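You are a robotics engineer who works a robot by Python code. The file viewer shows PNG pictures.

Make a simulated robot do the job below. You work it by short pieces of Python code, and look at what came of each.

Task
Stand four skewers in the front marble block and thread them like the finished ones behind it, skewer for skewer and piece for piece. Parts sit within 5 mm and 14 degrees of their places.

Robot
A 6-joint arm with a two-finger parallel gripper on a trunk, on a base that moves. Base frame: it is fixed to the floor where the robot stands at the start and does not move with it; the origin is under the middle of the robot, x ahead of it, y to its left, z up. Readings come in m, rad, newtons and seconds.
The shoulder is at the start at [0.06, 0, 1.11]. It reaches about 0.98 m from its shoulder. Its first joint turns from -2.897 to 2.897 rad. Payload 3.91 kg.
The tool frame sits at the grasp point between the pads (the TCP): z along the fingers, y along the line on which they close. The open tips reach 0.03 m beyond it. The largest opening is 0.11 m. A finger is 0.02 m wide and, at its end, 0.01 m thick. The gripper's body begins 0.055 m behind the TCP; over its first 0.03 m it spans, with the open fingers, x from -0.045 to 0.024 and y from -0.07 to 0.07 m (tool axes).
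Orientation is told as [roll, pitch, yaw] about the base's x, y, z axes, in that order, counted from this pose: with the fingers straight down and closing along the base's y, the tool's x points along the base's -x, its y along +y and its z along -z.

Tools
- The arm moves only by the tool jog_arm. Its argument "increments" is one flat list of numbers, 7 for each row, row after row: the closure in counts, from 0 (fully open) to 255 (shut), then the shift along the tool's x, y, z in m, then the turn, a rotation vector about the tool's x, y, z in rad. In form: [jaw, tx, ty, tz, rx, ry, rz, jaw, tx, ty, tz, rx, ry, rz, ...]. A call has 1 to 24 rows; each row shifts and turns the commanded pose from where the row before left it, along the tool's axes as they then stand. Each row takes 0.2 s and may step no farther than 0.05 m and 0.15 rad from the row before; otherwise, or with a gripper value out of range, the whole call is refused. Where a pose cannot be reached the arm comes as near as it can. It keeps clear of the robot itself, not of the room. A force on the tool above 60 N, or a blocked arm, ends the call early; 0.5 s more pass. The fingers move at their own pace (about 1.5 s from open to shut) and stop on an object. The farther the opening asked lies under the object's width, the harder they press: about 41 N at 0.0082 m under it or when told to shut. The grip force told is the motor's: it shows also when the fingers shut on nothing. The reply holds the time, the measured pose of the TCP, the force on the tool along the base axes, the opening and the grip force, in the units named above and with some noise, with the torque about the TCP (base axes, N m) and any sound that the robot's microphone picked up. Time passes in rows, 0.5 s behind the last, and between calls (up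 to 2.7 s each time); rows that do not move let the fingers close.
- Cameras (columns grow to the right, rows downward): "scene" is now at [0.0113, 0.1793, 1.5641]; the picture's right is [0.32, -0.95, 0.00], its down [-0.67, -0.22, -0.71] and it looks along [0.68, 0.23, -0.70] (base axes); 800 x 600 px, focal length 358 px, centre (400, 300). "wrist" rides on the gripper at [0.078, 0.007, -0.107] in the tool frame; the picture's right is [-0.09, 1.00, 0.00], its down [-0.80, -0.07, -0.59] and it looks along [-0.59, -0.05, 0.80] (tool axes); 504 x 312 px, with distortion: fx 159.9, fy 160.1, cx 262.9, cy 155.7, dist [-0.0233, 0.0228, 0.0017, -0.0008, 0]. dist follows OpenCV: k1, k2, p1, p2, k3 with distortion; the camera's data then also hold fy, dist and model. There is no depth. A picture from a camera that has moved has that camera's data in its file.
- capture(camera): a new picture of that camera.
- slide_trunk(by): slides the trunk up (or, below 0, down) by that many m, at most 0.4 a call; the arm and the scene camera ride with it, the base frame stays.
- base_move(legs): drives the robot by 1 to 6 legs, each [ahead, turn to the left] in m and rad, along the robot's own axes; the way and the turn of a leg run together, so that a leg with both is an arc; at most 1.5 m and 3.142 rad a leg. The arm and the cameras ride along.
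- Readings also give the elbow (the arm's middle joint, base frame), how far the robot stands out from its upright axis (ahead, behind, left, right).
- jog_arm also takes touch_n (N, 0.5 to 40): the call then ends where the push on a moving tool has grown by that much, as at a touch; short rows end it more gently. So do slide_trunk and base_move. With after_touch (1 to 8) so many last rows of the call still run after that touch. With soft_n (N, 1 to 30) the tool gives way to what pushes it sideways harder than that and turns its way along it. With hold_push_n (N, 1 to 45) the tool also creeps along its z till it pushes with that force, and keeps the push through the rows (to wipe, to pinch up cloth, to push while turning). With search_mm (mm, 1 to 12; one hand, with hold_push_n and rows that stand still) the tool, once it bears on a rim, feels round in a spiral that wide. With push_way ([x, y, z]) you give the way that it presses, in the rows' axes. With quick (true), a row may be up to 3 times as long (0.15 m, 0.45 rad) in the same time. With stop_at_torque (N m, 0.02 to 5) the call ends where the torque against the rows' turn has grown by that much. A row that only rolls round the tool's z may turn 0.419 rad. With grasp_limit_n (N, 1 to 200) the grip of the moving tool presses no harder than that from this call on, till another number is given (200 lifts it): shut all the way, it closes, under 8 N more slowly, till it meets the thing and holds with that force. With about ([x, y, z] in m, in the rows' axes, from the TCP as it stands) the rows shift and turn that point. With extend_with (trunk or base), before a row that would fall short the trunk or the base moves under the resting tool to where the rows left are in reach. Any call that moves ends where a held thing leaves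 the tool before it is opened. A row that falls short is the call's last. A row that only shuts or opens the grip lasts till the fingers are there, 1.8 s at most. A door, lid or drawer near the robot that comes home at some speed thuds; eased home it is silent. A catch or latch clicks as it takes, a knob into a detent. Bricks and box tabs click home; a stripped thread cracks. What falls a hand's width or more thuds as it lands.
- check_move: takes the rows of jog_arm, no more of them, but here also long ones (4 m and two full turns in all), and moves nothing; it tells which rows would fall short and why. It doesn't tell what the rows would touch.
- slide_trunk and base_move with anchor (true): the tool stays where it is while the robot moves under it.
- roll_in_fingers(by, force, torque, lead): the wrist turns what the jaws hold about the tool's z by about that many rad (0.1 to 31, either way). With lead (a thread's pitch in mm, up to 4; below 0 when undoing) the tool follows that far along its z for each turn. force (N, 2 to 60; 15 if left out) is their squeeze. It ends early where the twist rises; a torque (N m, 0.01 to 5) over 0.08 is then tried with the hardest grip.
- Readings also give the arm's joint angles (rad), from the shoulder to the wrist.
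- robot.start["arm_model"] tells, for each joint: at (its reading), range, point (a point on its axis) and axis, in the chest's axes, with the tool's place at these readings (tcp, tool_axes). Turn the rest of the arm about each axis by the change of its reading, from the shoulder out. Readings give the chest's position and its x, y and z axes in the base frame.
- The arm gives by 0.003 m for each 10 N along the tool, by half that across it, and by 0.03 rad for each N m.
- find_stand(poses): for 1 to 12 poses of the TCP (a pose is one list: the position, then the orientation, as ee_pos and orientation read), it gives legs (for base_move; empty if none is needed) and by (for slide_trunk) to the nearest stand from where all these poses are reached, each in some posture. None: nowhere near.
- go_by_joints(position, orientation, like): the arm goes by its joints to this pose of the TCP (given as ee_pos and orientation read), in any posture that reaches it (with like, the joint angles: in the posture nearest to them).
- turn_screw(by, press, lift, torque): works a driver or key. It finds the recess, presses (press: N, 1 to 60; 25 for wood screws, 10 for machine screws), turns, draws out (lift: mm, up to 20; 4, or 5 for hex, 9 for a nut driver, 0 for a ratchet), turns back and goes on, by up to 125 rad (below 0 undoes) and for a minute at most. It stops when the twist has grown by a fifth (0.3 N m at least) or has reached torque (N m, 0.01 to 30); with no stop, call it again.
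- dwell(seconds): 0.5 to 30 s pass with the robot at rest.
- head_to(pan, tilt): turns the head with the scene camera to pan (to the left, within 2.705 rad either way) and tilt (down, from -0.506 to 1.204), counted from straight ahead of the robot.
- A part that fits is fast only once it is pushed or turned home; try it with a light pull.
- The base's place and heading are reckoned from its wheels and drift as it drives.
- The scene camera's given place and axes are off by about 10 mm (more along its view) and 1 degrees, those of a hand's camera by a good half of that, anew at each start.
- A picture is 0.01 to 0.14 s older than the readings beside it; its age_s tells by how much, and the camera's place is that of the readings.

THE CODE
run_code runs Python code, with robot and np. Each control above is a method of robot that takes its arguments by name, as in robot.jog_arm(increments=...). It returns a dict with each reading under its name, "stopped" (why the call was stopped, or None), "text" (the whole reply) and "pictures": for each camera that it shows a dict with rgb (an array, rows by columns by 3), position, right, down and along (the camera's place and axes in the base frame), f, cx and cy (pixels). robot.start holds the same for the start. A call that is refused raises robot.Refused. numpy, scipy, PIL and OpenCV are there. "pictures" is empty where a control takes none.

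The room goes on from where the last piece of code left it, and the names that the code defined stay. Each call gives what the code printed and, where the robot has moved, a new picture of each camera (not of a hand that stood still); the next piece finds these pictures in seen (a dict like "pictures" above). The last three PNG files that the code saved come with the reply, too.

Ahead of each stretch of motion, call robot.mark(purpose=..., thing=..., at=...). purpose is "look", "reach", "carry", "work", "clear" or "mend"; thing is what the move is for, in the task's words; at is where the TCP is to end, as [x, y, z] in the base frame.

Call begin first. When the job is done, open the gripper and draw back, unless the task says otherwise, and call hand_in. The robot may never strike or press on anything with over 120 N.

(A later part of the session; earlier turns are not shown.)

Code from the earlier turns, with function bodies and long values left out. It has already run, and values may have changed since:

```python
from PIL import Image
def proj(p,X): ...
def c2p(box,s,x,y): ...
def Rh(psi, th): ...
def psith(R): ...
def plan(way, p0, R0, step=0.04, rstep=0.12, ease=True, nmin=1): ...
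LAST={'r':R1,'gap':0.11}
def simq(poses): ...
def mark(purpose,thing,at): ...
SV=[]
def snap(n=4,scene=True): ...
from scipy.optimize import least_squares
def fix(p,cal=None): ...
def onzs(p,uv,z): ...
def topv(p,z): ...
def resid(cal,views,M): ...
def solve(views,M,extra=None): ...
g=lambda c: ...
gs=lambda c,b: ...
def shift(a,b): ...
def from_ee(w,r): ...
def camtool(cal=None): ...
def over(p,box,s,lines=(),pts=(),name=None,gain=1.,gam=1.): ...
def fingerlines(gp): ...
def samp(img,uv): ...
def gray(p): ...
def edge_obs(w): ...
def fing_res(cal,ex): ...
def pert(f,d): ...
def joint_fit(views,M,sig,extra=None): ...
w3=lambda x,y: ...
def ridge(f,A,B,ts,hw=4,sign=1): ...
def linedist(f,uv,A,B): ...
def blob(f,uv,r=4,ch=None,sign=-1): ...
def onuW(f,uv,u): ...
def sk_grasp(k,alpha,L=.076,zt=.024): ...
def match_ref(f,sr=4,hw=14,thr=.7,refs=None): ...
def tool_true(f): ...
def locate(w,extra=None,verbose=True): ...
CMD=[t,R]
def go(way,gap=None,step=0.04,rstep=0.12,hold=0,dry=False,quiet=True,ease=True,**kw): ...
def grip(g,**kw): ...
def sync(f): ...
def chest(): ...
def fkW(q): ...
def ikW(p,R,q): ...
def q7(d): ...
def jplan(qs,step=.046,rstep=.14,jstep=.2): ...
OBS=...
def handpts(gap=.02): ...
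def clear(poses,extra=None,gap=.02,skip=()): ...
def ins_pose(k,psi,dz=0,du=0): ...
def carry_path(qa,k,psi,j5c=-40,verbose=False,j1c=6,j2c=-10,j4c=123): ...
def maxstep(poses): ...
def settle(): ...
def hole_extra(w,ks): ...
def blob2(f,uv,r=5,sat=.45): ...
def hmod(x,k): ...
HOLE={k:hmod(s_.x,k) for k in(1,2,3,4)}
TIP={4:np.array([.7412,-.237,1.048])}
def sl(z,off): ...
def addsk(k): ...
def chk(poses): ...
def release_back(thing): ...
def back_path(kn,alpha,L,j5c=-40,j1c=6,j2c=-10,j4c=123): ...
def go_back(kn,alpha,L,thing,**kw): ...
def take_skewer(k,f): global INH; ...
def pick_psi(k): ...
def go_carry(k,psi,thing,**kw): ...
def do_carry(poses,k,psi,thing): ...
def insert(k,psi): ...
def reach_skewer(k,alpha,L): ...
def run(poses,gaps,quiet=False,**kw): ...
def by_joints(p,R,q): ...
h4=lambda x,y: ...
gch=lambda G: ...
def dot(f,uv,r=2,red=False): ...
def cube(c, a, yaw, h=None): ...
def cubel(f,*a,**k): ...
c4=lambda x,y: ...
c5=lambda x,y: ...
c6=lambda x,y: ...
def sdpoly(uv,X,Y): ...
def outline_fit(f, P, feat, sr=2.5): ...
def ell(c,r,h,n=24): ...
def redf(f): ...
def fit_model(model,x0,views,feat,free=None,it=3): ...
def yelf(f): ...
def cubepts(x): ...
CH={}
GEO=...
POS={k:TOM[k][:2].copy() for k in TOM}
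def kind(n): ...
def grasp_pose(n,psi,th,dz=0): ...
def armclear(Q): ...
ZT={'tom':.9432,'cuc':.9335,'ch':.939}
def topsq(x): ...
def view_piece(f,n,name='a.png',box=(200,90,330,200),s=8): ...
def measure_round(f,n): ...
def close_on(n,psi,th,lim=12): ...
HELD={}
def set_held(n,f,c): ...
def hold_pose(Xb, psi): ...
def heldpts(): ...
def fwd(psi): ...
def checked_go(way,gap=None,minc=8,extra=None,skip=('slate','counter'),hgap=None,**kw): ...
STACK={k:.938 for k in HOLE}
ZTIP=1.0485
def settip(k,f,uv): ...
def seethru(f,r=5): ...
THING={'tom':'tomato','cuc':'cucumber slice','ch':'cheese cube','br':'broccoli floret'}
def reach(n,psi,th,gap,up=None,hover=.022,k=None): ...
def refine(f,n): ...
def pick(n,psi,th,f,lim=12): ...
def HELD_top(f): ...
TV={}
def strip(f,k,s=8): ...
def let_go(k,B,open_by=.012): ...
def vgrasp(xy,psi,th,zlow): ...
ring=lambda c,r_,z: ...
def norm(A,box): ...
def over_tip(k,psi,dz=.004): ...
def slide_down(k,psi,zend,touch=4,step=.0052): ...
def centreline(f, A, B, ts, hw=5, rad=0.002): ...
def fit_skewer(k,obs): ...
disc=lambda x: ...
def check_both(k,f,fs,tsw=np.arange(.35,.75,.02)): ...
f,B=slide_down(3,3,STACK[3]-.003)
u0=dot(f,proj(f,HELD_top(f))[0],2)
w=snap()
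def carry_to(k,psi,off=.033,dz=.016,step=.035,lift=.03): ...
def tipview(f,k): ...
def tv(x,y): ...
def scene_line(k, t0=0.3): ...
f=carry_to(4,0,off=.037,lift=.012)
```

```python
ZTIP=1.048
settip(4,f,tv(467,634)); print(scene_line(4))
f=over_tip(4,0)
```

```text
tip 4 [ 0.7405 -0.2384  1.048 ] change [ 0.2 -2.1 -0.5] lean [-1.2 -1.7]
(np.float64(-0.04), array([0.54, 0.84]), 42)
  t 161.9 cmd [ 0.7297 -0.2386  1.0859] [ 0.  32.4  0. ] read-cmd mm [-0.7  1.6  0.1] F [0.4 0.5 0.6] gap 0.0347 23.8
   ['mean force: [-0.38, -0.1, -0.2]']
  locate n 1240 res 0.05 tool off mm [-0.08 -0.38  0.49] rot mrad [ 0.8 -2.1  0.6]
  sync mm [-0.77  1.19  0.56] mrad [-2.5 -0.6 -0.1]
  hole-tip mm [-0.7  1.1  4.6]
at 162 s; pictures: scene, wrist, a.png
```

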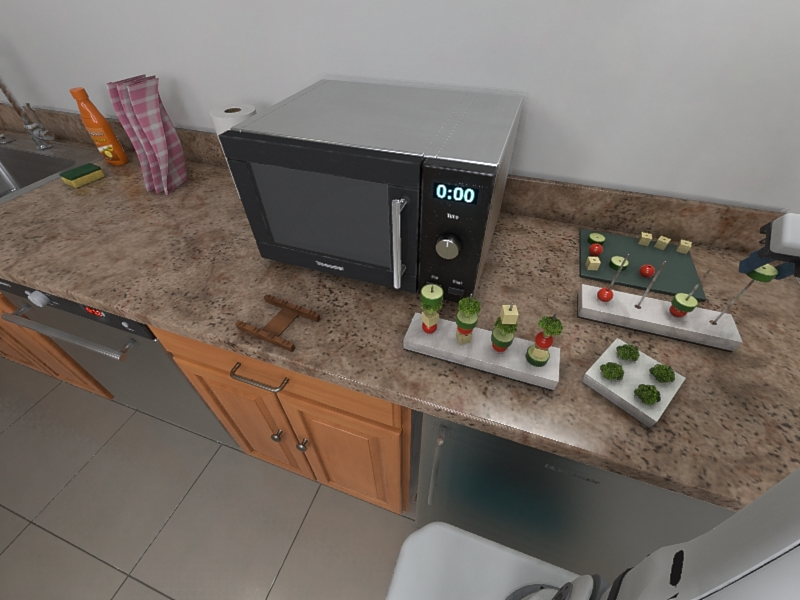

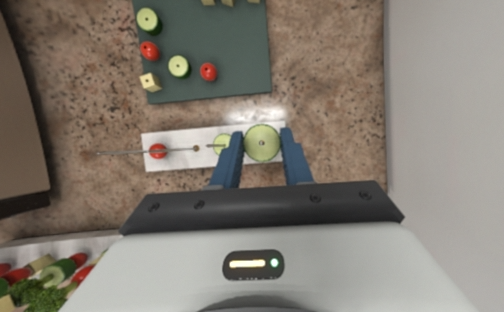

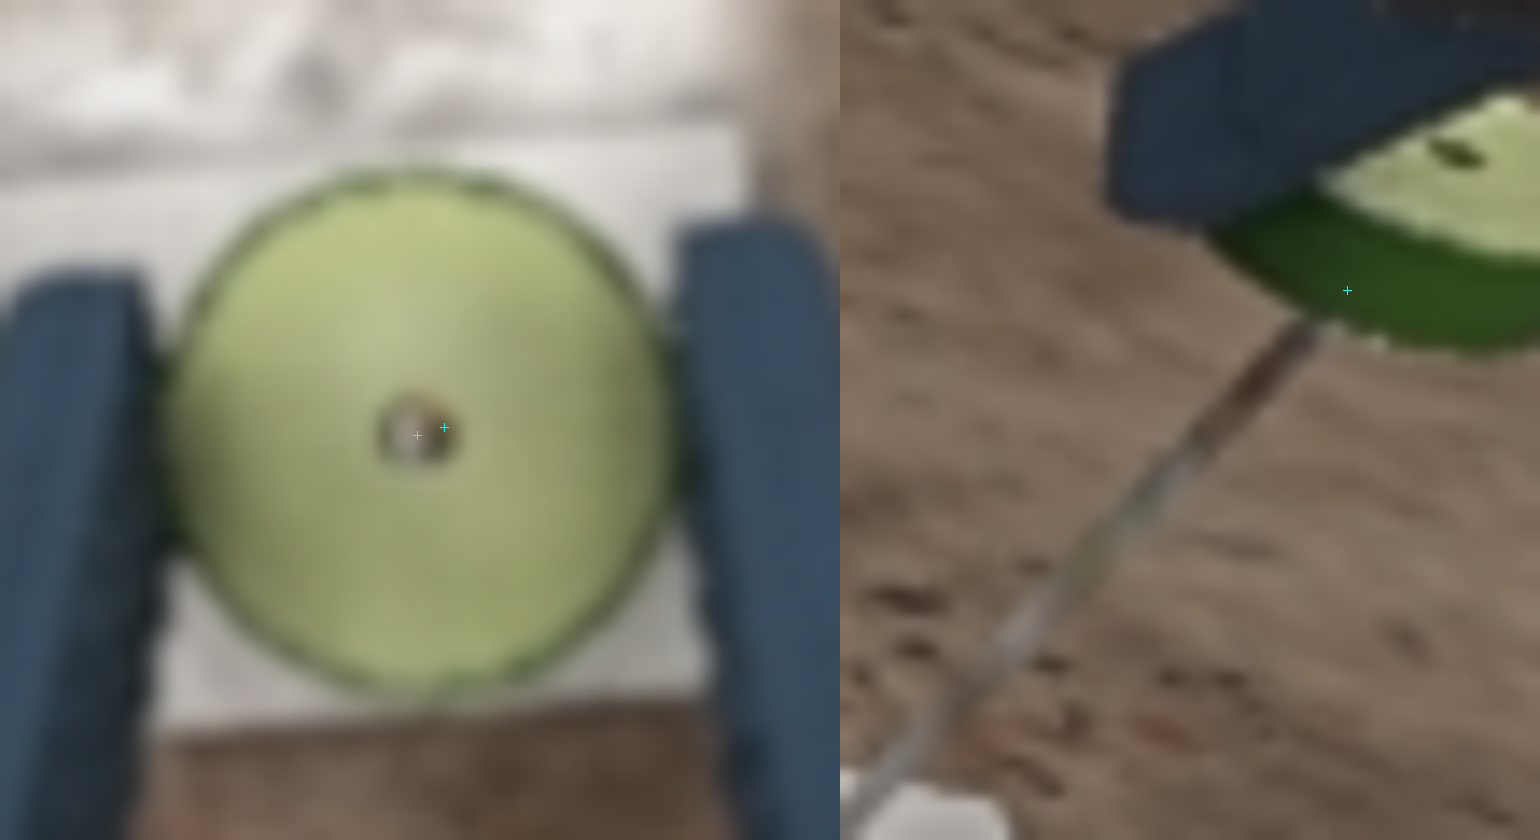

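```python
def slide_down(k,psi,zend,touch=4,step=.0052):
    H=HOLE[k]; T=TIP[k]
    way=[hold_pose(T+[0,0,.003],psi),hold_pose(T+[0,0,-.010],psi),hold_pose(np.r_[H[:2],T[2]-.04] if zend<T[2]-.045 else np.r_[(H[:2]+T[:2])/2,(T[2]-.01+zend)/2],psi),hold_pose(np.r_[H[:2],zend],psi)]
    fine=plan(way,*CMD,.006,.03,False); print('  clear',clear(fine,gap=HELD['w'],skip=('slate','counter','blk','sk%d'%k)),'j7',simq(fine)[:,5].max().round(1))
    poses=plan(way[:1],*CMD,.004,.12,False)
    while True:
        rest=plan(way[1:],*poses[-1],step,.12,False)
        if len(rest)+len(poses)<=24: break
        step*=1.03
    poses+=rest
    r=run(poses,[0.0]*len(poses),True,touch_n=touch); w=snap(); f=locate(w); sync(f)
    t,R=tool_true(f); B=t+R@HELD['b']; print('  piece bottom',B,'vs stack',round(STACK[k],4))
    c=proj(f,B)[0].astype(int); fs=fix(SV[-1]); cs=proj(fs,B)[0].astype(int)
    Image.fromarray(np.hstack([over(f,(c[0]-50,c[1]-50,c[0]+50,c[1]+50),7,[],[proj(f,HELD_top(f))[0]]),over(fs,(cs[0]-35,cs[1]-65,cs[0]+65,cs[1]+35),7)])).save('a.png')
    return f,B
f,B=slide_down(4,0,STACK[4]-.002)
```

```text
clear {'sk3': (12, 16)} j7 140.9
  t 167.0 cmd [ 0.7309 -0.2369  0.9699] [ 0.  32.4  0. ] read-cmd mm [-1.6  0.6  1.8] F [-0.1 -0.2  3.6] gap 0.0347 24.1
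  locate n 415 res 0.08 tool off mm [ 1.68 -0.11 -0.43] rot mrad [ 1.2 -1.8  1.9]
  sync mm [0.03 0.48 1.41] mrad [ 4.5  1.3 -0.4]
  piece bottom [ 0.7418 -0.2361  0.9374] vs stack 0.938
at 167 s; pictures: scene, wrist, a.png
```

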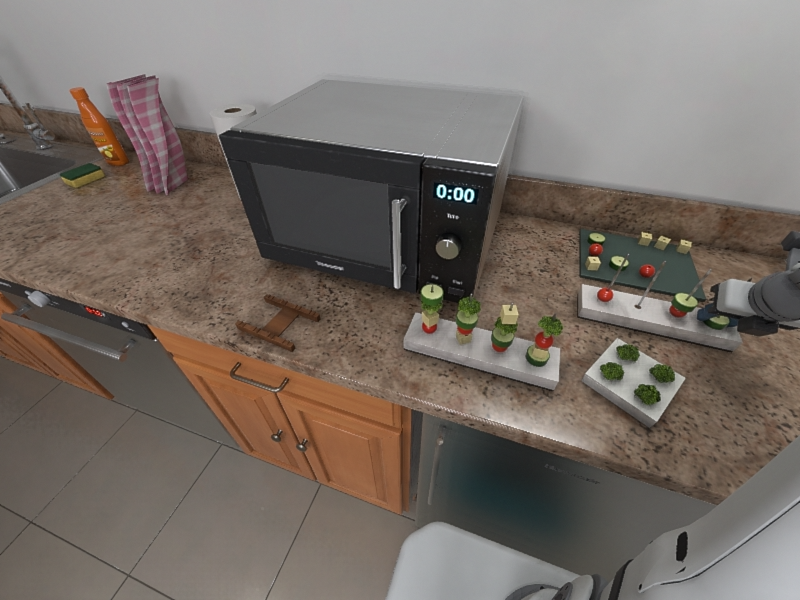

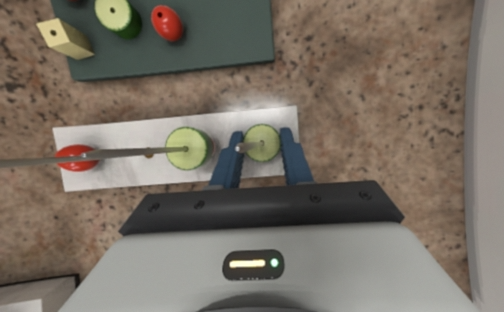

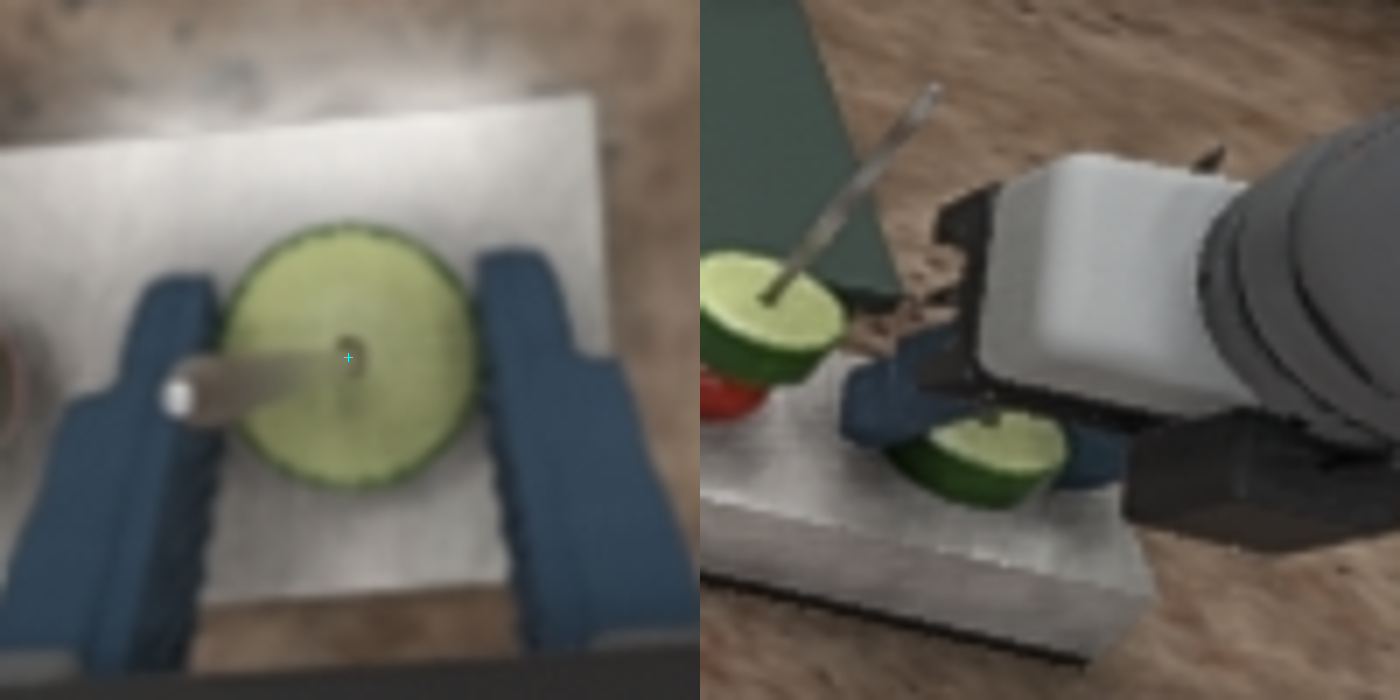

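```python
let_go(4,B)
f=reach('ch4',-7,32,.032,k=4,hover=.026); refine(f,'ch4'); refine(f,'ch3'); refine(f,'ch2')
def view_ch(f,name='a.png',s=7,box=(180,85,330,190),gp=None,pose=None):
    L=[proj(f,topsq(CH[n])) for n in CH if n not in USED]
    return over(f,box,s,L,name=name)
USED=set(); view_ch(f);
```

```text
t 167.8 cmd [ 0.7309 -0.2364  0.9713] [-0.  32.4 -0.3] read-cmd mm [-1.3  1.9  0.3] F [-0.2  2.2  3.9] gap 0.0482 0.1
   ['mean force: [-0.47, 1.34, 3.69]']
  clear {'back': (37, 68), 'sk3': (11, 0)} own {'sk4': (13, 0)} {} j7max 168.3 j4 49.0 109.0 j6min 27.0 11
  t 170.8 cmd [ 0.9844 -0.2343  0.9775] [-7. 32.  0.] read-cmd mm [-1.1  0.8 -2.1] F [ 0.4  0.2 -0.3] gap 0.0325 0.0
   ['mean force: [0.85, 0.23, -0.18]']
  locate n 483 res 0.07 tool off mm [ 1.72 -0.89 -0.77] rot mrad [ 0.8 -2.8 -0. ]
  sync mm [ 0.6  -0.13 -2.9 ] mrad [-3.9 -1.   1. ]
  yaw -12.0 0.0212 0.08
  refine ch4 [ 1.0011 -0.2361] [ 0.1 -0.2]
  yaw -24.0 0.0213 0.08
  refine ch3 [ 1.001  -0.1918] [ 0.1 -0.4]
  yaw -3.8 0.0214 0.1
  refine ch2 [ 1.0053 -0.1553] [-0.  -0.6]
at 171 s; pictures: scene, wrist, a.png
```

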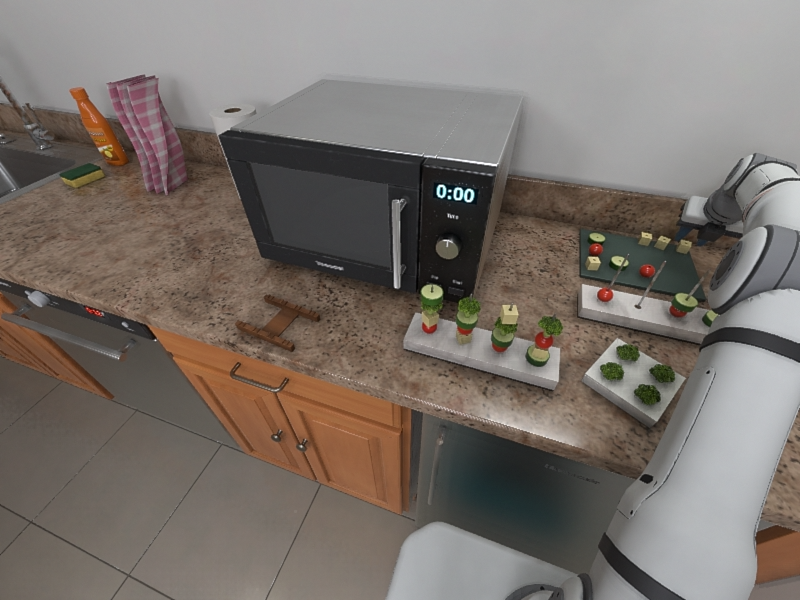

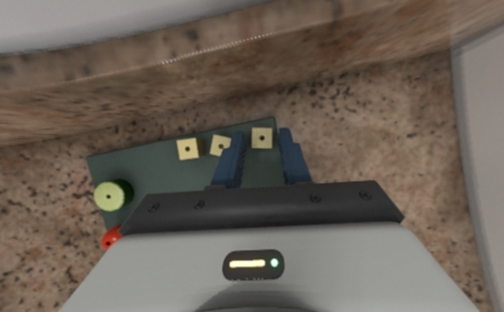

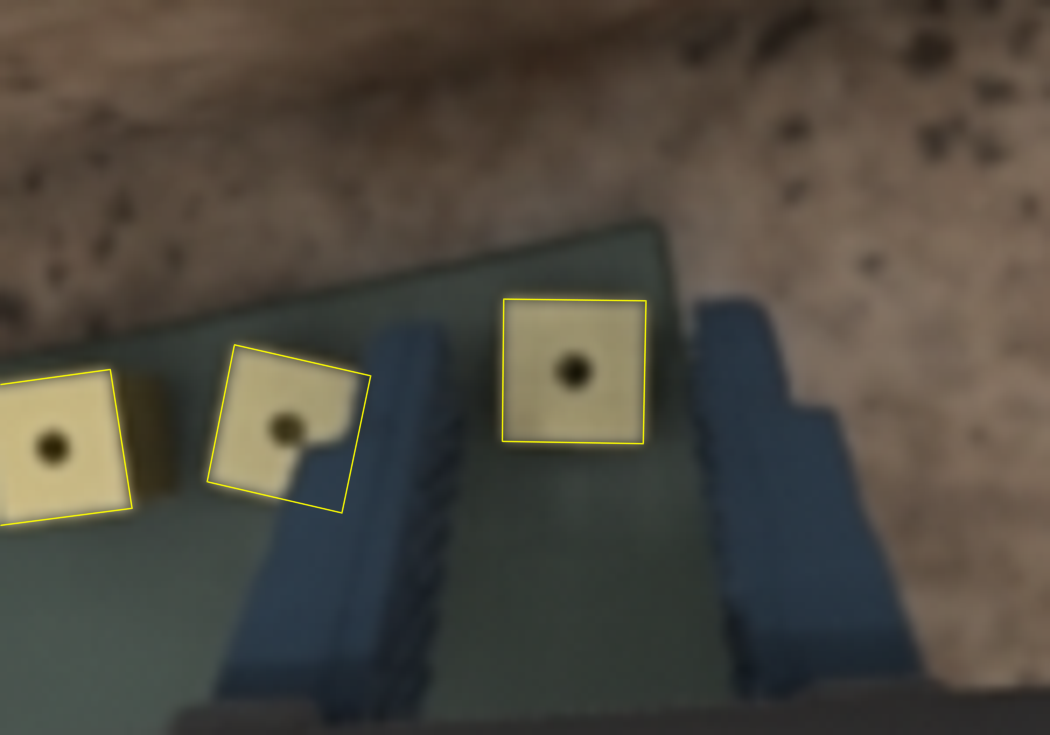

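```python
def pick(n,psi,th,f,lim=25,gap=None,dz=0.):
    refine(f,n); pg=grasp_pose(n,psi,th,dz)
    r=go([(pg+[-.001,0,.018],psi,th),(pg,psi,th)],gap=gap,step=.008,touch_n=3,ease=False); w=snap(3,False); f=locate(w); sync(f); refine(f,n)
    assert not r['stopped']
    pg=grasp_pose(n,psi,th,dz); R=Rh(psi,th); G=GEO[kind(n)]
    run([(pg,R),(pg,R)],[min(LAST['gap'],G['w']+.004),0.0],True,grasp_limit_n=lim)
    w=snap(); f=locate(w); sync(f); c=refine(f,n); set_held(n,f,c)
    if kind(n)=='ch': HELD['yaw']=(CH[n][3]*1000-psith(CMD[1])[0]+45)%90-45; print('  yaw in hand',HELD['yaw'].round(1)); view_ch(f,'c.png',6); USED.add(n)
    else: view_piece(f,n,'c.png',s=6)
    return f
f=pick('ch4',-7,32,f,lim=20,gap=.029)
psi=float(np.clip(0-HELD['yaw'],-3,6)); print(psi)
f=carry_to(4,psi,off=.032); print(scene_line(4))
```

```text
yaw -12.1 0.0212 0.09
  refine ch4 [ 1.0011 -0.2361] [-0.  0.]
  t 172.2 cmd [ 0.9885 -0.2345  0.9515] [-7. 32.  0.] read-cmd mm [ 0.2  1.  -0. ] F [-0.4  0.2 -0.2] gap 0.0294 0.2
  locate n 385 res 0.09 tool off mm [ 0.4  -0.63 -0.39] rot mrad [ 0.7 -0.6  0.4]
  sync mm [ 0.63  0.39 -0.43] mrad [4.7 3.4 0.9]
  yaw -11.9 0.0212 0.02
  refine ch4 [ 1.0012 -0.2363] [ 0.1 -0.2]
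  t 173.0 cmd [ 0.9887 -0.2347  0.9515] [-7. 32.  0.] read-cmd mm [-2.  -0.5 -0.4] F [-0.5  0.6  0.6] gap 0.0205 18.9
  locate n 384 res 0.09 tool off mm [ 1.41 -0.09 -0.01] rot mrad [ 1.4 -1.1  0.7]
  sync mm [-0.56 -0.63 -0.36] mrad [ 0.5 -6.2  0.8]
  yaw -6.6 0.021 0.09
  refine ch4 [ 1.0018 -0.237 ] [ 0.6 -0.7]
  held [-0.0005 -0.      0.0265] 32.3
  yaw in hand 0.3
-0.3159274607051259
  clear {'back': (35, 0), 'sk4': (20, 38), 'sk3': (44, 38)} {} j7max 168.4 j4 47.0 94.0 j6min 43.0
  t 175.5 cmd [ 0.7587 -0.2385  1.0977] [-0.3 32.3  0. ] read-cmd mm [0.1 2.5 1.5] F [-0.1 -0.3 -0.1] gap 0.0205 19.1
   ['mean force: [-0.44, -0.54, 0.55]']
  locate n 1341 res 0.05 tool off mm [-0.27 -1.22  0.69] rot mrad [-1.3 -1.9  1.8]
  sync mm [-0.13  1.24  2.15] mrad [ 2.8  1.9 -6.3]
  hole-tip mm [31.8  1.1 18.1]
(np.float64(5.05), array([0.54, 0.84]), 42)
at 176 s; pictures: scene, wrist, c.png, a.png
```

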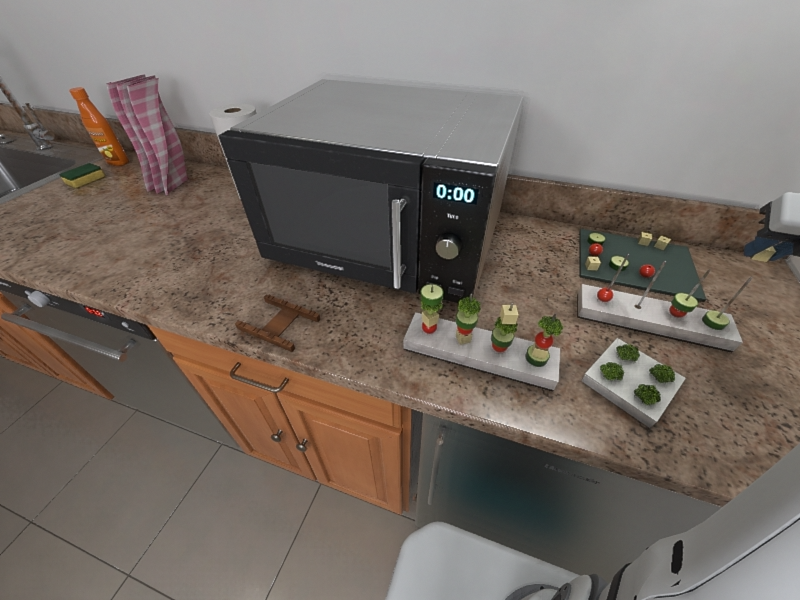

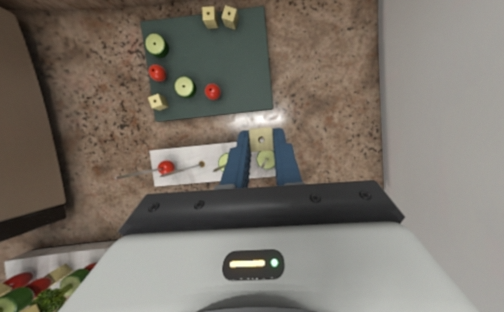

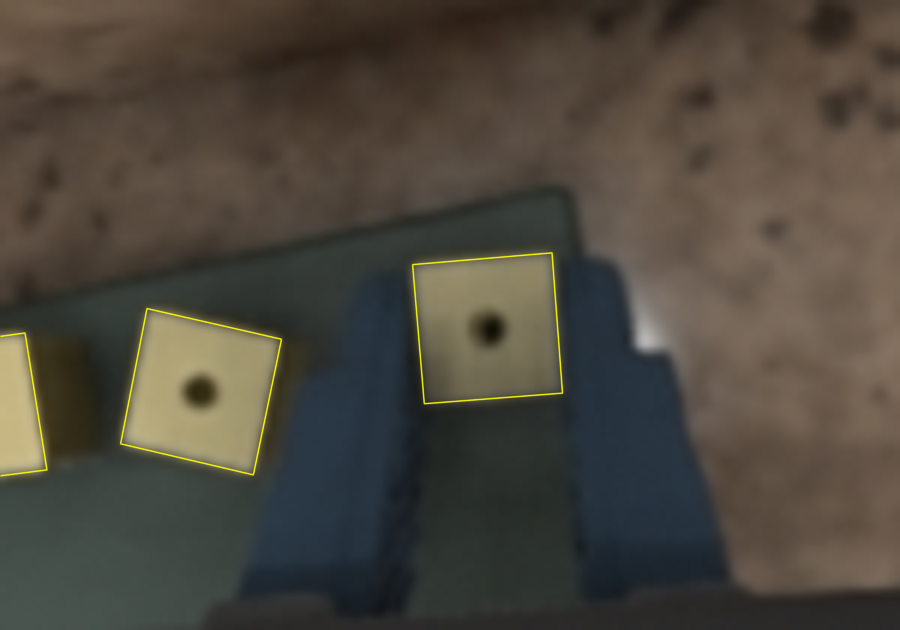

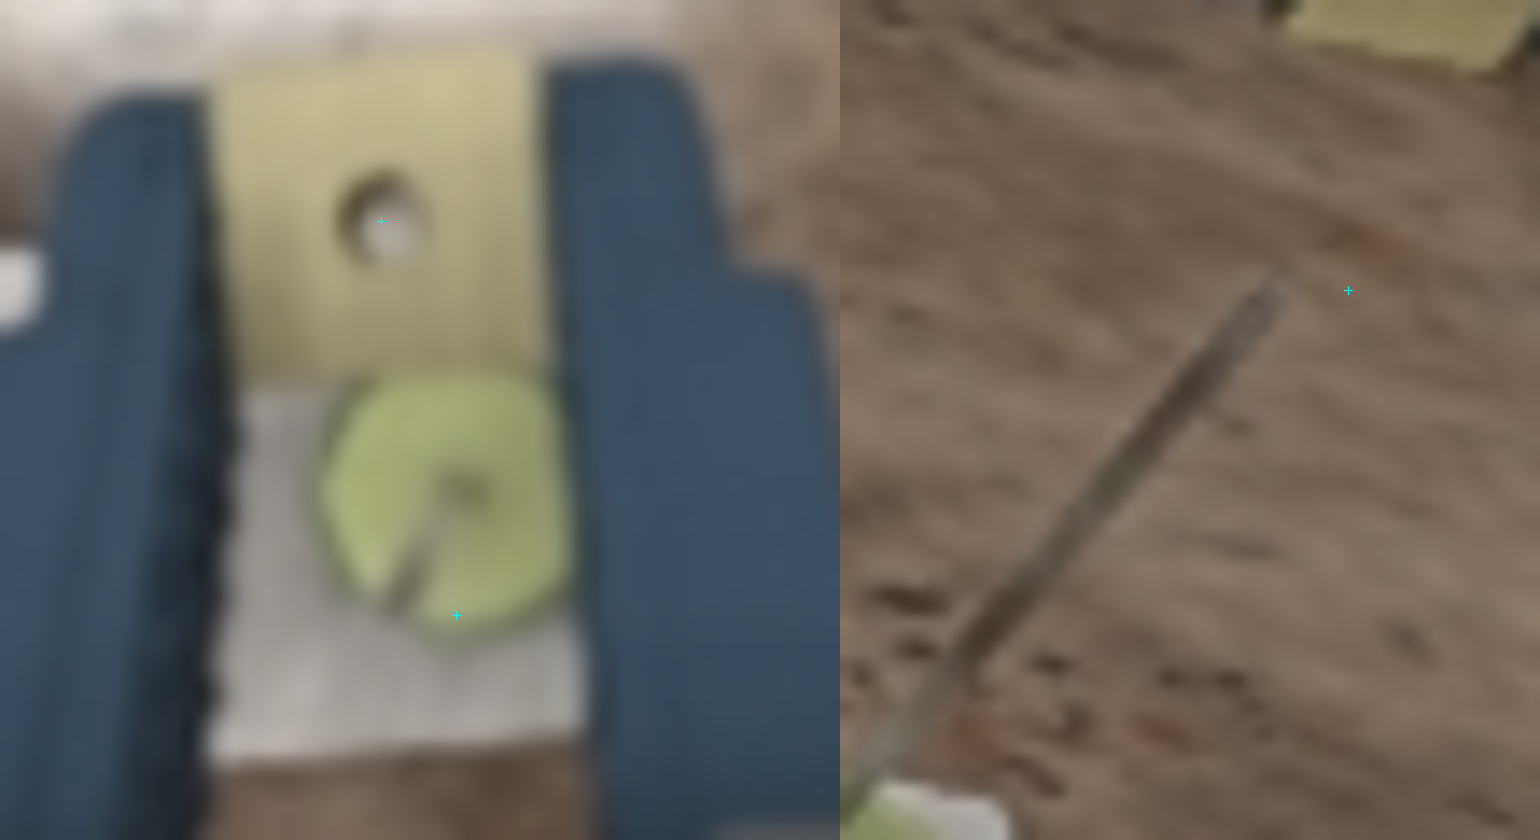

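```python
import inspect
tipview(f,4)
settip(4,f,tv(392,608)); print(scene_line(4))
```

```text
hole-tip mm [31.8  1.1 18.1]
  tip 4 [ 0.7415 -0.2332  1.048 ] change [1.  5.2 0. ] lean [-0.2  3.5]
(np.float64(0.06), array([0.53, 0.85]), 42)
at 176 s; pictures: a.png
```

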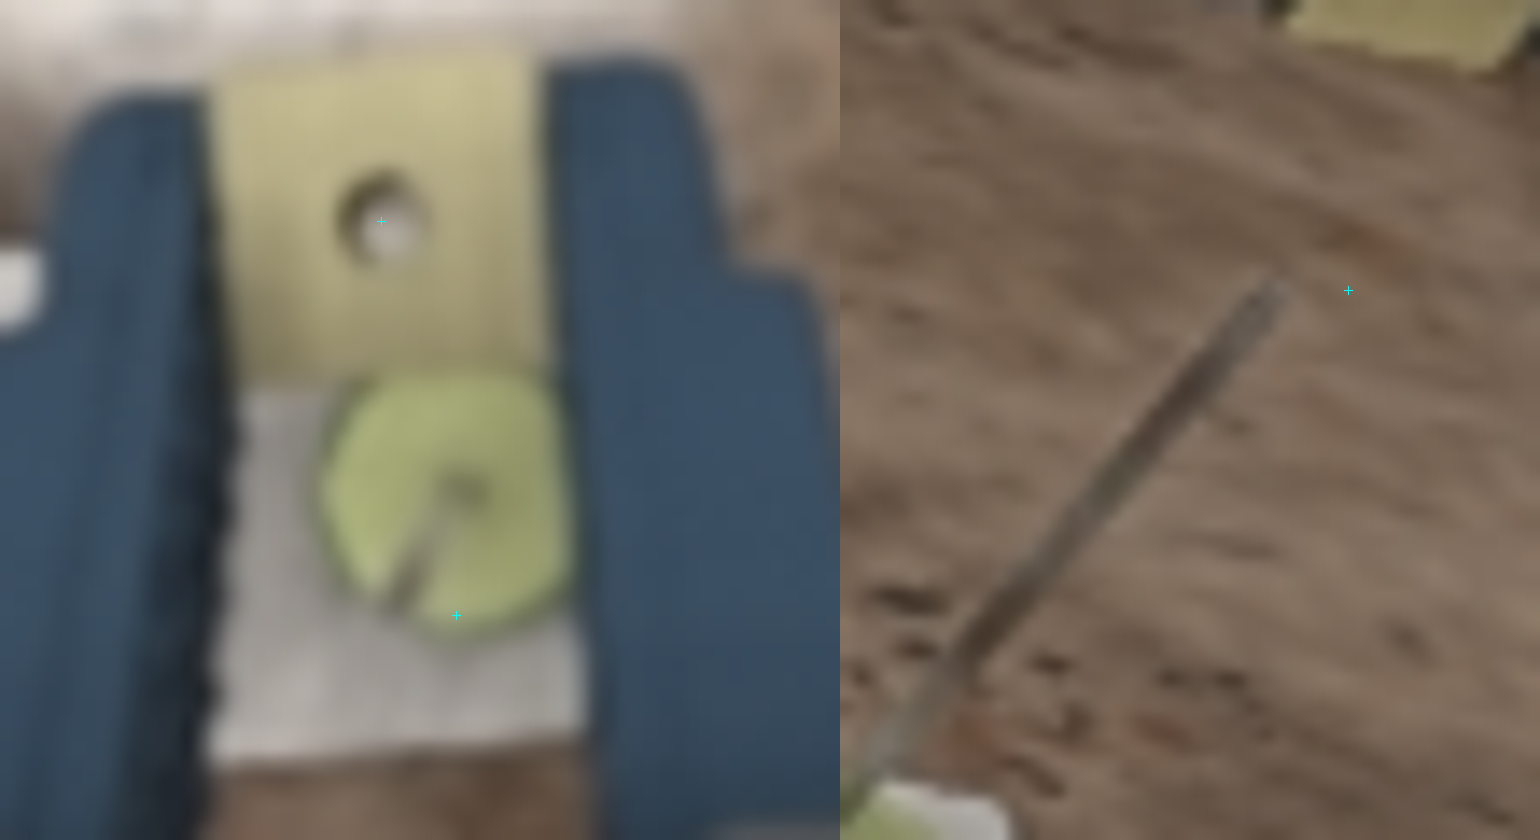

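```python
f=over_tip(4,psi); print(scene_line(4))
```

```text
t 176.5 cmd [ 0.7277 -0.2331  1.0857] [-0.3 32.3  0. ] read-cmd mm [ 0.7 -0.2  0.6] F [ 0.2 -0.3 -0.6] gap 0.0205 18.4
   ['mean force: [-0.43, -0.39, -0.25]']
  locate n 1246 res 0.05 tool off mm [-0.59 -0.5   0.02] rot mrad [ 1.  -0.3  0.3]
  sync mm [ 0.07 -0.73  0.57] mrad [-5.5 -1.   2.3]
  hole-tip mm [ 0.1 -0.9  4.6]
(np.float64(0.01), array([0.53, 0.85]), 42)
at 176 s; pictures: scene, wrist, a.png
```

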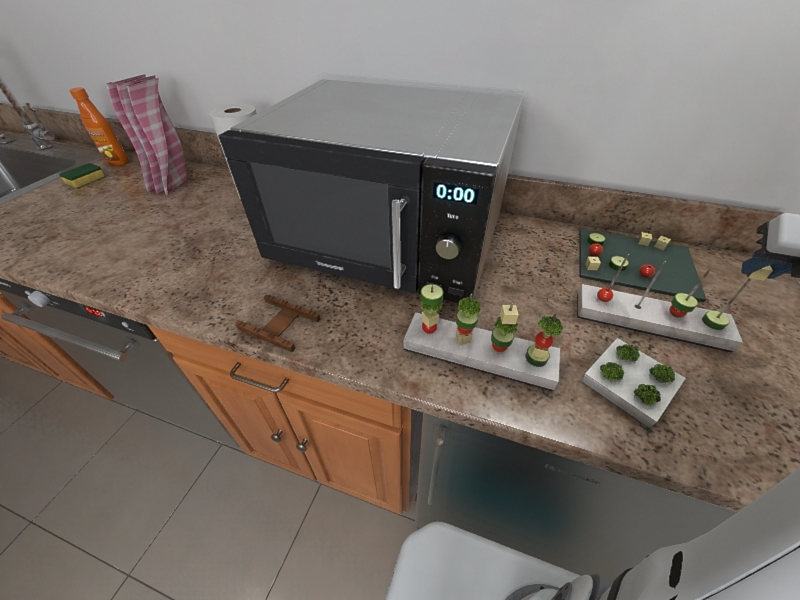

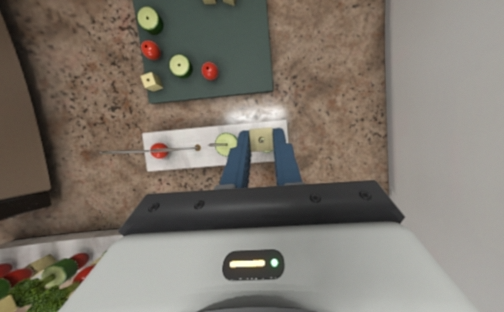

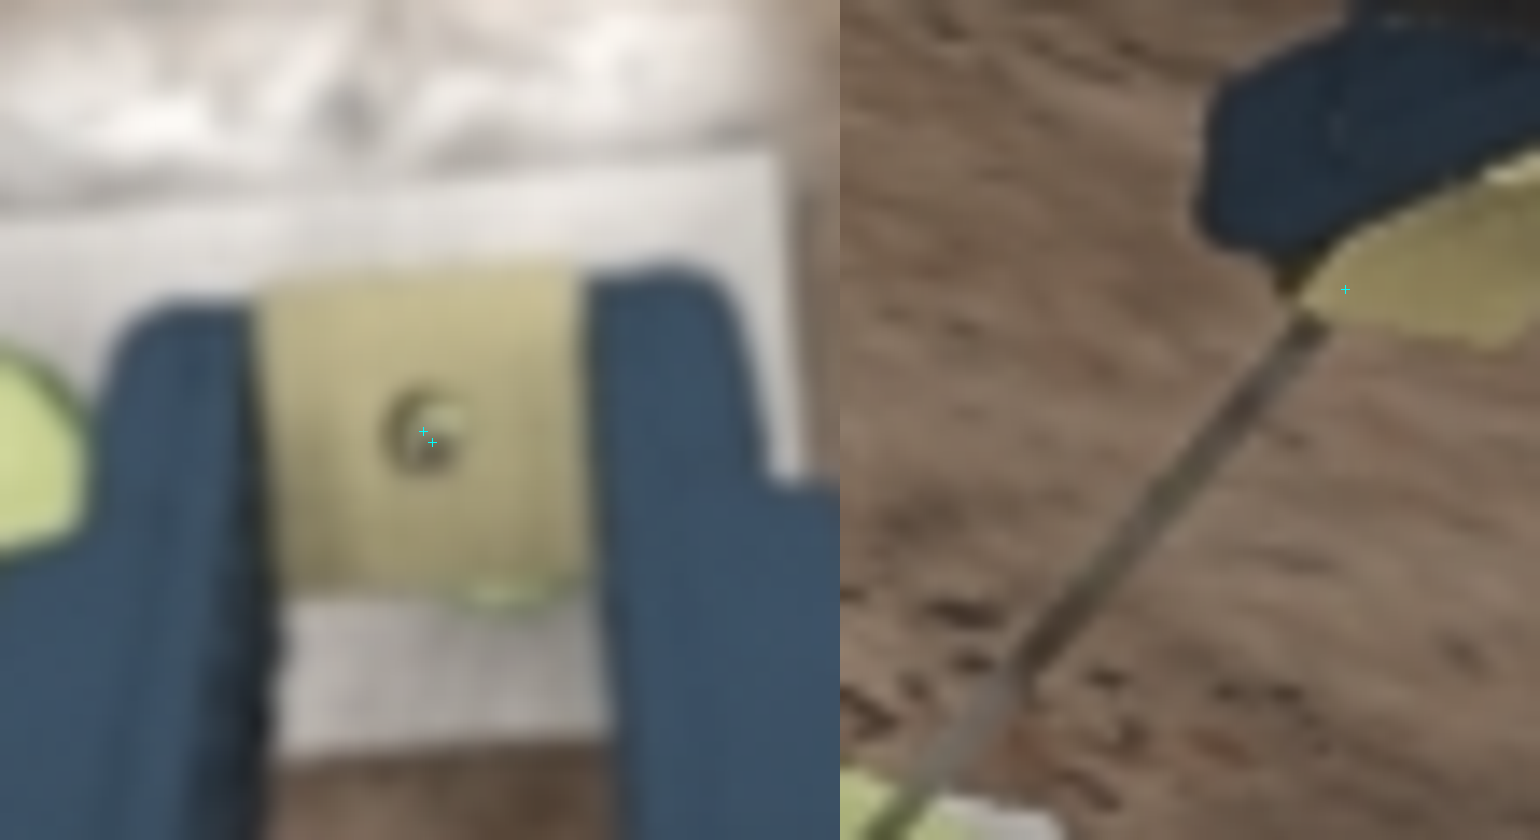

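```python
f,B=slide_down(4,psi,STACK[4]-.002)
```

```text
clear {'sk3': (15, 16)} j7 142.0
  STOP stopped in row 21: the force on the tool changed by as much as was ask
  t 181.4 cmd [ 0.7265 -0.2357  0.9891] [-0.2 32.3 -0.2] read-cmd mm [0. 0. 0.] F [-0.2 -0.4  1.7] gap 0.0205 18.7
  locate n 579 res 0.08 tool off mm [ 0.62 -0.18 -0.3 ] rot mrad [-0.9 -0.7  0.7]
  sync mm [ 0.62 -0.18 -0.3 ] mrad [-0.9 -0.7  0.7]
  piece bottom [ 0.7409 -0.2359  0.9551] vs stack 0.954
at 181 s; pictures: scene, wrist, a.png
```

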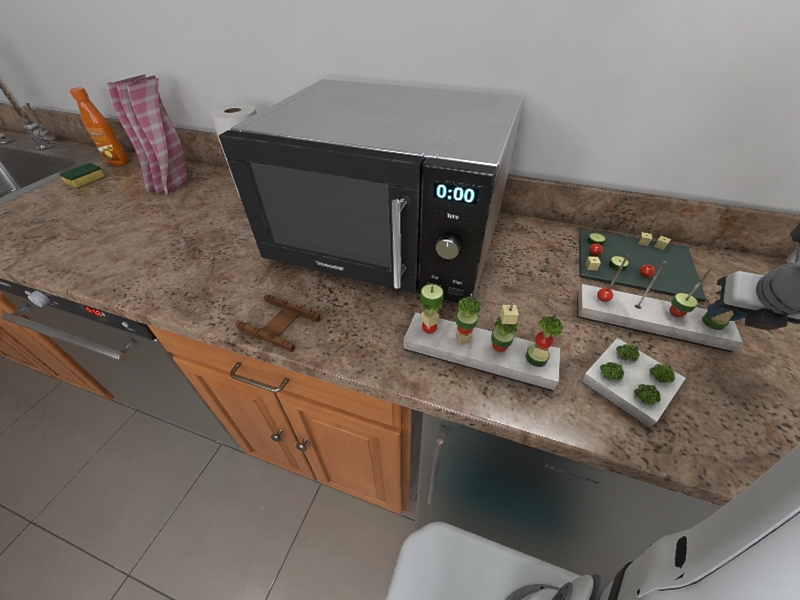

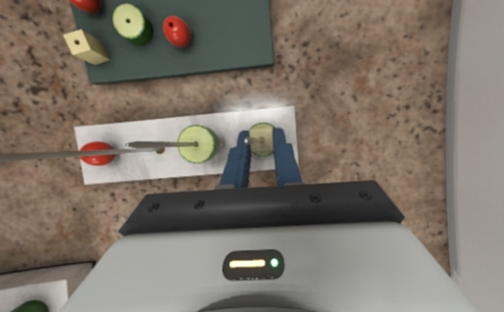

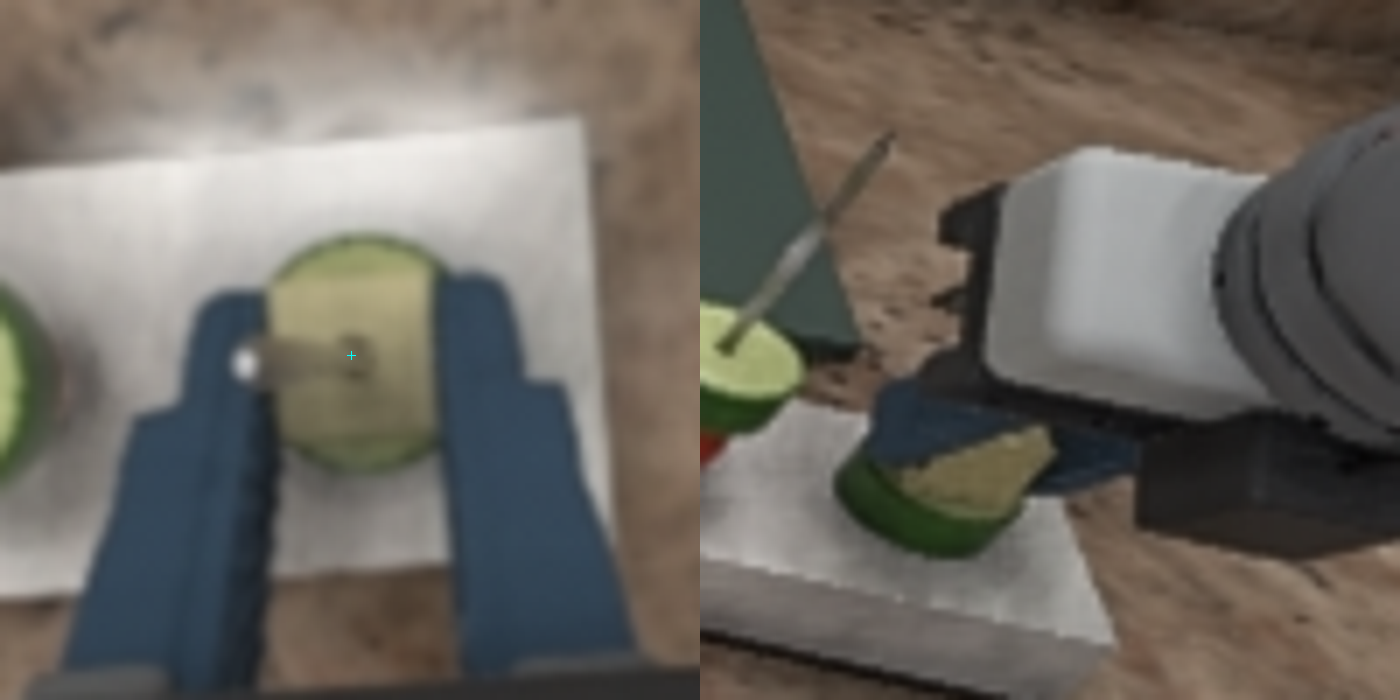

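```python
let_go(4,B); print(STACK)
print({k:v for k,v in OBS.items()})
for th in (30,36,40,44,48):
    for ps in (24,28,32,35):
        R=Rh(ps,th); g=GEO['ch']['g']
        poses=[(np.r_[HOLE[2][:2],z+.011]-R@g,R) for z in np.arange(.938,1.06,.005)]
        print(th,ps,clear(poses,gap=.033,skip=('slate','counter','blk','sk2')))
```

```text
t 182.2 cmd [ 0.7271 -0.2359  0.9888] [-0.2 32.3 -0.1] read-cmd mm [-1.1  0.5 -0. ] F [ 0.5 -0.3  0.9] gap 0.0328 0.0
   ['mean force: [-0.18, -0.05, 0.03]']
{1: 0.962, 2: 0.938, 3: 0.978, 4: np.float64(0.9771323701043301)}
{'mw': (0.644, 1.05, 0.18, 0.675, 1.205), 'mwhandle': (0.6, 0.65, 0.315, 0.34, 1.17), 'mwknob': (0.615, 0.65, 0.2, 0.25, 1.07), 'ref': (0.532, 0.571, 0.04, 0.265, 1.05), 'refblk': (0.517, 0.587, 0.02, 0.28, 0.938), 'blk': (0.705, 0.778, -0.272, -0.015, 0.937), 'counter': (0.41, 1.1, -0.5, 1, 0.908), 'wall': (-1, 2, -0.9, -0.45, 3), 'back': (1.05, 2, -1, 1, 1.01), 'rack': (0.42, 0.57, 0.46, 0.61, 0.928), 'sk4': (np.float64(0.7347660116757536), np.float64(0.7487660116757536), np.float64(-0.24370787534798222), np.float64(-0.2297078753479822), 1.0495), 'holder': (0.5, 0.65, -0.175, -0.02, 0.932), 'fl1': (np.float64(0.5987), np.float64(0.6327), np.float64(-0.1033), np.float64(-0.0693), 0.95), 'fl2': (np.float64(0.5728), np.float64(0.6068), np.float64(-0.1523), np.float64(-0.1183), 0.95), 'fl3': (np.float64(0.5497), np.float64(0.5837), np.float64(-0.0764), np.float64(-0.0424), 0.95), 'fl4': (np.float64(0.5236), np.float64(0.5576), np.float64(-0.1258), np.float64(-0.09179999999999999), 0.95), 'sk3': (np.float64(0.7341945511288032), np.float64(0.7481945511288032), np.float64(-0.18157380152505945), np.float64(-0.16757380152505943), 1.0495), 'sk2': (np.float64(0.7336230905818527), np.float64(0.7476230905818527), np.float64(-0.11943972770213666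), np.float64(-0.10543972770213665), 1.0495), 'sk1': (np.float64(0.7330516300349023), np.float64(0.7470516300349023), np.float64(-0.05730565387921389), np.float64(-0.04330565387921389), 1.0495), 'slate': (0.837, 1.02, -0.255, -0.015, 0.917), 'backwall': (1.065, 2, -1, 1, 3)}
30 24 {'sk4': (37, 0), 'sk3': (-5, 0), 'sk1': (25, 0)}
30 28 {'sk4': (33, 0), 'sk3': (-4, 0), 'sk1': (26, 0)}
30 32 {'sk4': (28, 0), 'sk3': (-6, 0), 'sk1': (26, 0)}
30 35 {'sk4': (25, 0), 'sk3': (-4, 0), 'sk1': (27, 0)}
36 24 {'sk4': (37, 0), 'sk3': (-4, 0), 'sk1': (26, 0)}
36 28 {'sk4': (33, 0), 'sk3': (-6, 0), 'sk1': (26, 0)}
36 32 {'sk4': (28, 0), 'sk3': (-5, 0), 'sk1': (27, 0)}
36 35 {'sk4': (25, 0), 'sk3': (-4, 0), 'sk1': (27, 0)}
40 24 {'sk4': (37, 0), 'fl1': (50, 0), 'sk3': (0, 0), 'sk1': (26, 0)}
40 28 {'sk4': (33, 0), 'sk3': (-3, 0), 'sk1': (26, 0)}
40 32 {'sk4': (28, 0), 'sk3': (-6, 0), 'sk1': (27, 0)}
40 35 {'sk4': (25, 0), 'fl1': (50, 0), 'sk3': (-3, 0), 'sk1': (27, 0)}
44 24 {'sk4': (37, 0), 'holder': (49, 0), 'fl1': (45, 0), 'sk3': (4, 0), 'sk1': (26, 0)}
44 28 {'sk4': (33, 0), 'holder': (49, 0), 'fl1': (45, 0), 'sk3': (2, 0), 'sk1': (27, 0)}
44 32 {'sk4': (28, 0), 'holder': (49, 0), 'fl1': (45, 0), 'sk3': (-3, 0), 'sk1': (27, 0)}
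44 35 {'sk4': (25, 0), 'holder': (49, 0), 'fl1': (44, 0), 'sk3': (-3, 0), 'sk1': (27, 0)}
48 24 {'sk4': (37, 0), 'holder': (42, 0), 'fl1': (40, 0), 'fl2': (46, 0), 'sk3': (9, 0), 'sk1': (27, 0)}
48 28 {'sk4': (33, 0), 'holder': (42, 0), 'fl1': (40, 0), 'fl2': (48, 0), 'sk3': (6, 0), 'sk1': (27, 0)}
48 32 {'sk4': (28, 0), 'holder': (42, 0), 'fl1': (39, 0), 'fl2': (49, 0), 'sk3': (1, 0), 'sk1': (27, 0)}
48 35 {'sk4': (25, 0), 'holder': (42, 0), 'fl1': (39, 0), 'sk3': (0, 0), 'sk1': (27, 0)}
at 182 s; pictures: scene, wrist
```

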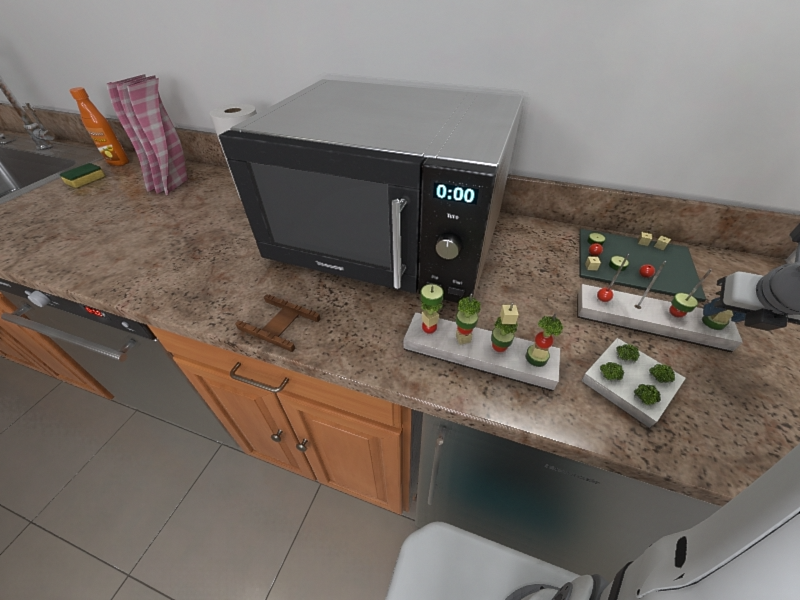

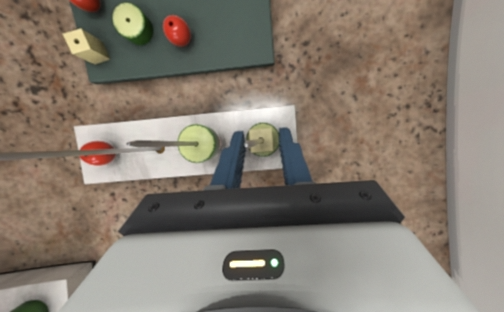

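```python
DONE={'tom2','tom3','cuc2','cuc4','ch4'}
def piece_obs(skip=()):
    o={}
    for n,p in POS.items():
        if n in DONE or n in skip or n.startswith('br'): continue
        r={'tom':.0134,'cuc':.0175,'ch':.0125}[kind(n)]
        o[n]=(p[0]-r,p[0]+r,p[1]-r,p[1]+r,ZT[kind(n)])
    return o
def dry(n,psi,th,gap,dz=0):
    pg=grasp_pose(n,psi,th,dz); R=Rh(psi,th); po=piece_obs((n,)); OBS.update(po)
    try:
        poses=[(pg+[0,0,z],R) for z in (0,.01,.02)]
        c=clear(poses,gap=gap,skip=('counter',))
    finally:
        for k in po: OBS.pop(k)
    fine=plan([(pg+[0,0,.12],psi,th),(pg,psi,th)],*CMD,.01,.05,False); Q=simq(fine)
    print(n,psi,th,{k:v[0] for k,v in c.items() if v[0]<25},Q[-1].round(1),armclear([q7(Q[-1][:6])]))
for th in (44,47,50):
    dry('ch2',-3,th,.025,.002)
for th in (44,47,50):
  for ps in (28,31):
    R=Rh(ps,th); pg=np.r_[HOLE[2][:2],.949]-R@GEO['ch']['g']
    fine=plan([(pg+[0,0,.12],ps,th),(pg,ps,th)],*CMD,.01,.05,False); Q=simq(fine); print(th,ps,Q[-1].round(1),Q[:,2].min().round(),Q[:,2].max().round(),Q[:,4].min().round(),armclear([q7(Q[-1][:6])]),clear([(pg,R)],gap=.03,skip=('slate','counter','blk','sk2')))
```

```text
ch2 -3 44 {'slate': 5, 'ch3': 2} [ 10.6  45.6  70.1  14.1  21.1 161.6   0.    1. ] {'sk3': (43, 0), 'sk2': (39, 0)}
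ch2 -3 47 {'slate': 5, 'ch3': 2} [ 10.7  44.8  73.1  19.4  16.3 156.3   0.    1. ] {'sk3': (35, 0), 'sk2': (30, 0)}
ch2 -3 50 {'slate': 5, 'tom4': 24, 'ch3': 1} [ 10.8  44.2  75.7  29.   11.8 146.7   0.    1. ] {'sk3': (27, 0), 'sk2': (22, 0)}
44 28 [ 21.7  15.5 118.7  69.2  34.3  74.8   0.    1. ] 109.0 119.0 29.0 {} {'sk4': (33, 0), 'holder': (49, 0), 'fl1': (45, 0), 'sk3': (2, 0), 'sk1': (28, 0)}
44 31 [ 22.4  16.2 117.6  67.5  36.9  73.7   0.    1. ] 108.0 118.0 29.0 {} {'sk4': (30, 0), 'holder': (49, 0), 'fl1': (45, 0), 'sk3': (-2, 0), 'sk1': (28, 0)}
47 28 [ 22.6  15.6 120.2  76.1  35.3  67.7   0.    1. ] 110.0 120.0 29.0 {} {'sk4': (33, 0), 'holder': (44, 0), 'fl1': (41, 0), 'fl2': (49, 0), 'sk3': (5, 0), 'sk1': (28, 0)}
47 31 [ 23.3  16.4 118.9  73.8  38.   67.2   0.    1. ] 109.0 119.0 29.0 {} {'sk4': (30, 0), 'holder': (44, 0), 'fl1': (41, 0), 'sk3': (1, 0), 'sk1': (28, 0)}
50 28 [ 23.4  15.9 121.5  82.4  36.9  61.    0.    1. ] 110.0 122.0 29.0 {} {'sk4': (33, 0), 'holder': (39, 0), 'fl1': (37, 0), 'fl2': (44, 0), 'sk3': (8, 0), 'sk1': (28, 0)}
50 31 [ 24.1  16.8 120.2  79.6  39.5  61.1   0.    1. ] 110.0 120.0 29.0 {} {'sk4': (30, 0), 'holder': (39, 0), 'fl1': (36, 0), 'fl2': (45, 0), 'sk3': (5, 0), 'sk1': (28, 0)}
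at 182 s; pictures: none, as the robot has not moved
```

```python
n='ch2'; psi=-3; th=46
f=reach(n,psi,th,.028,k=4); refine(f,n); refine(f,'ch3'); view_ch(f,'c.png',6)
```

```text
clear {'back': (37, 69), 'sk3': (16, 0)} own {'sk4': (9, 0)} {'sk2': (48, 23)} j7max 159.8 j4 72.0 109.0 j6min 20.0 11
  t 184.9 cmd [ 0.9835 -0.1544  0.9698] [-3. 46.  0.] read-cmd mm [-0.8  0.8 -1.4] F [0.4 1.  1.3] gap 0.0276 0.6
   ['mean force: [0.5, 0.4, 0.4]']
  locate n 351 res 0.09 tool off mm [ 0.17 -0.28 -0.66] rot mrad [-1.  -3.2  0.7]
  sync mm [-0.67  0.56 -2.1 ] mrad [-1.8 -2.9 -0.7]
  yaw -3.8 0.0213 0.1
  refine ch2 [ 1.0052 -0.1551] [-0.1  0.3]
  yaw -23.6 0.0212 0.09
  refine ch3 [ 1.0012 -0.1914] [0.2 0.4]
at 185 s; pictures: scene, wrist, c.png
```

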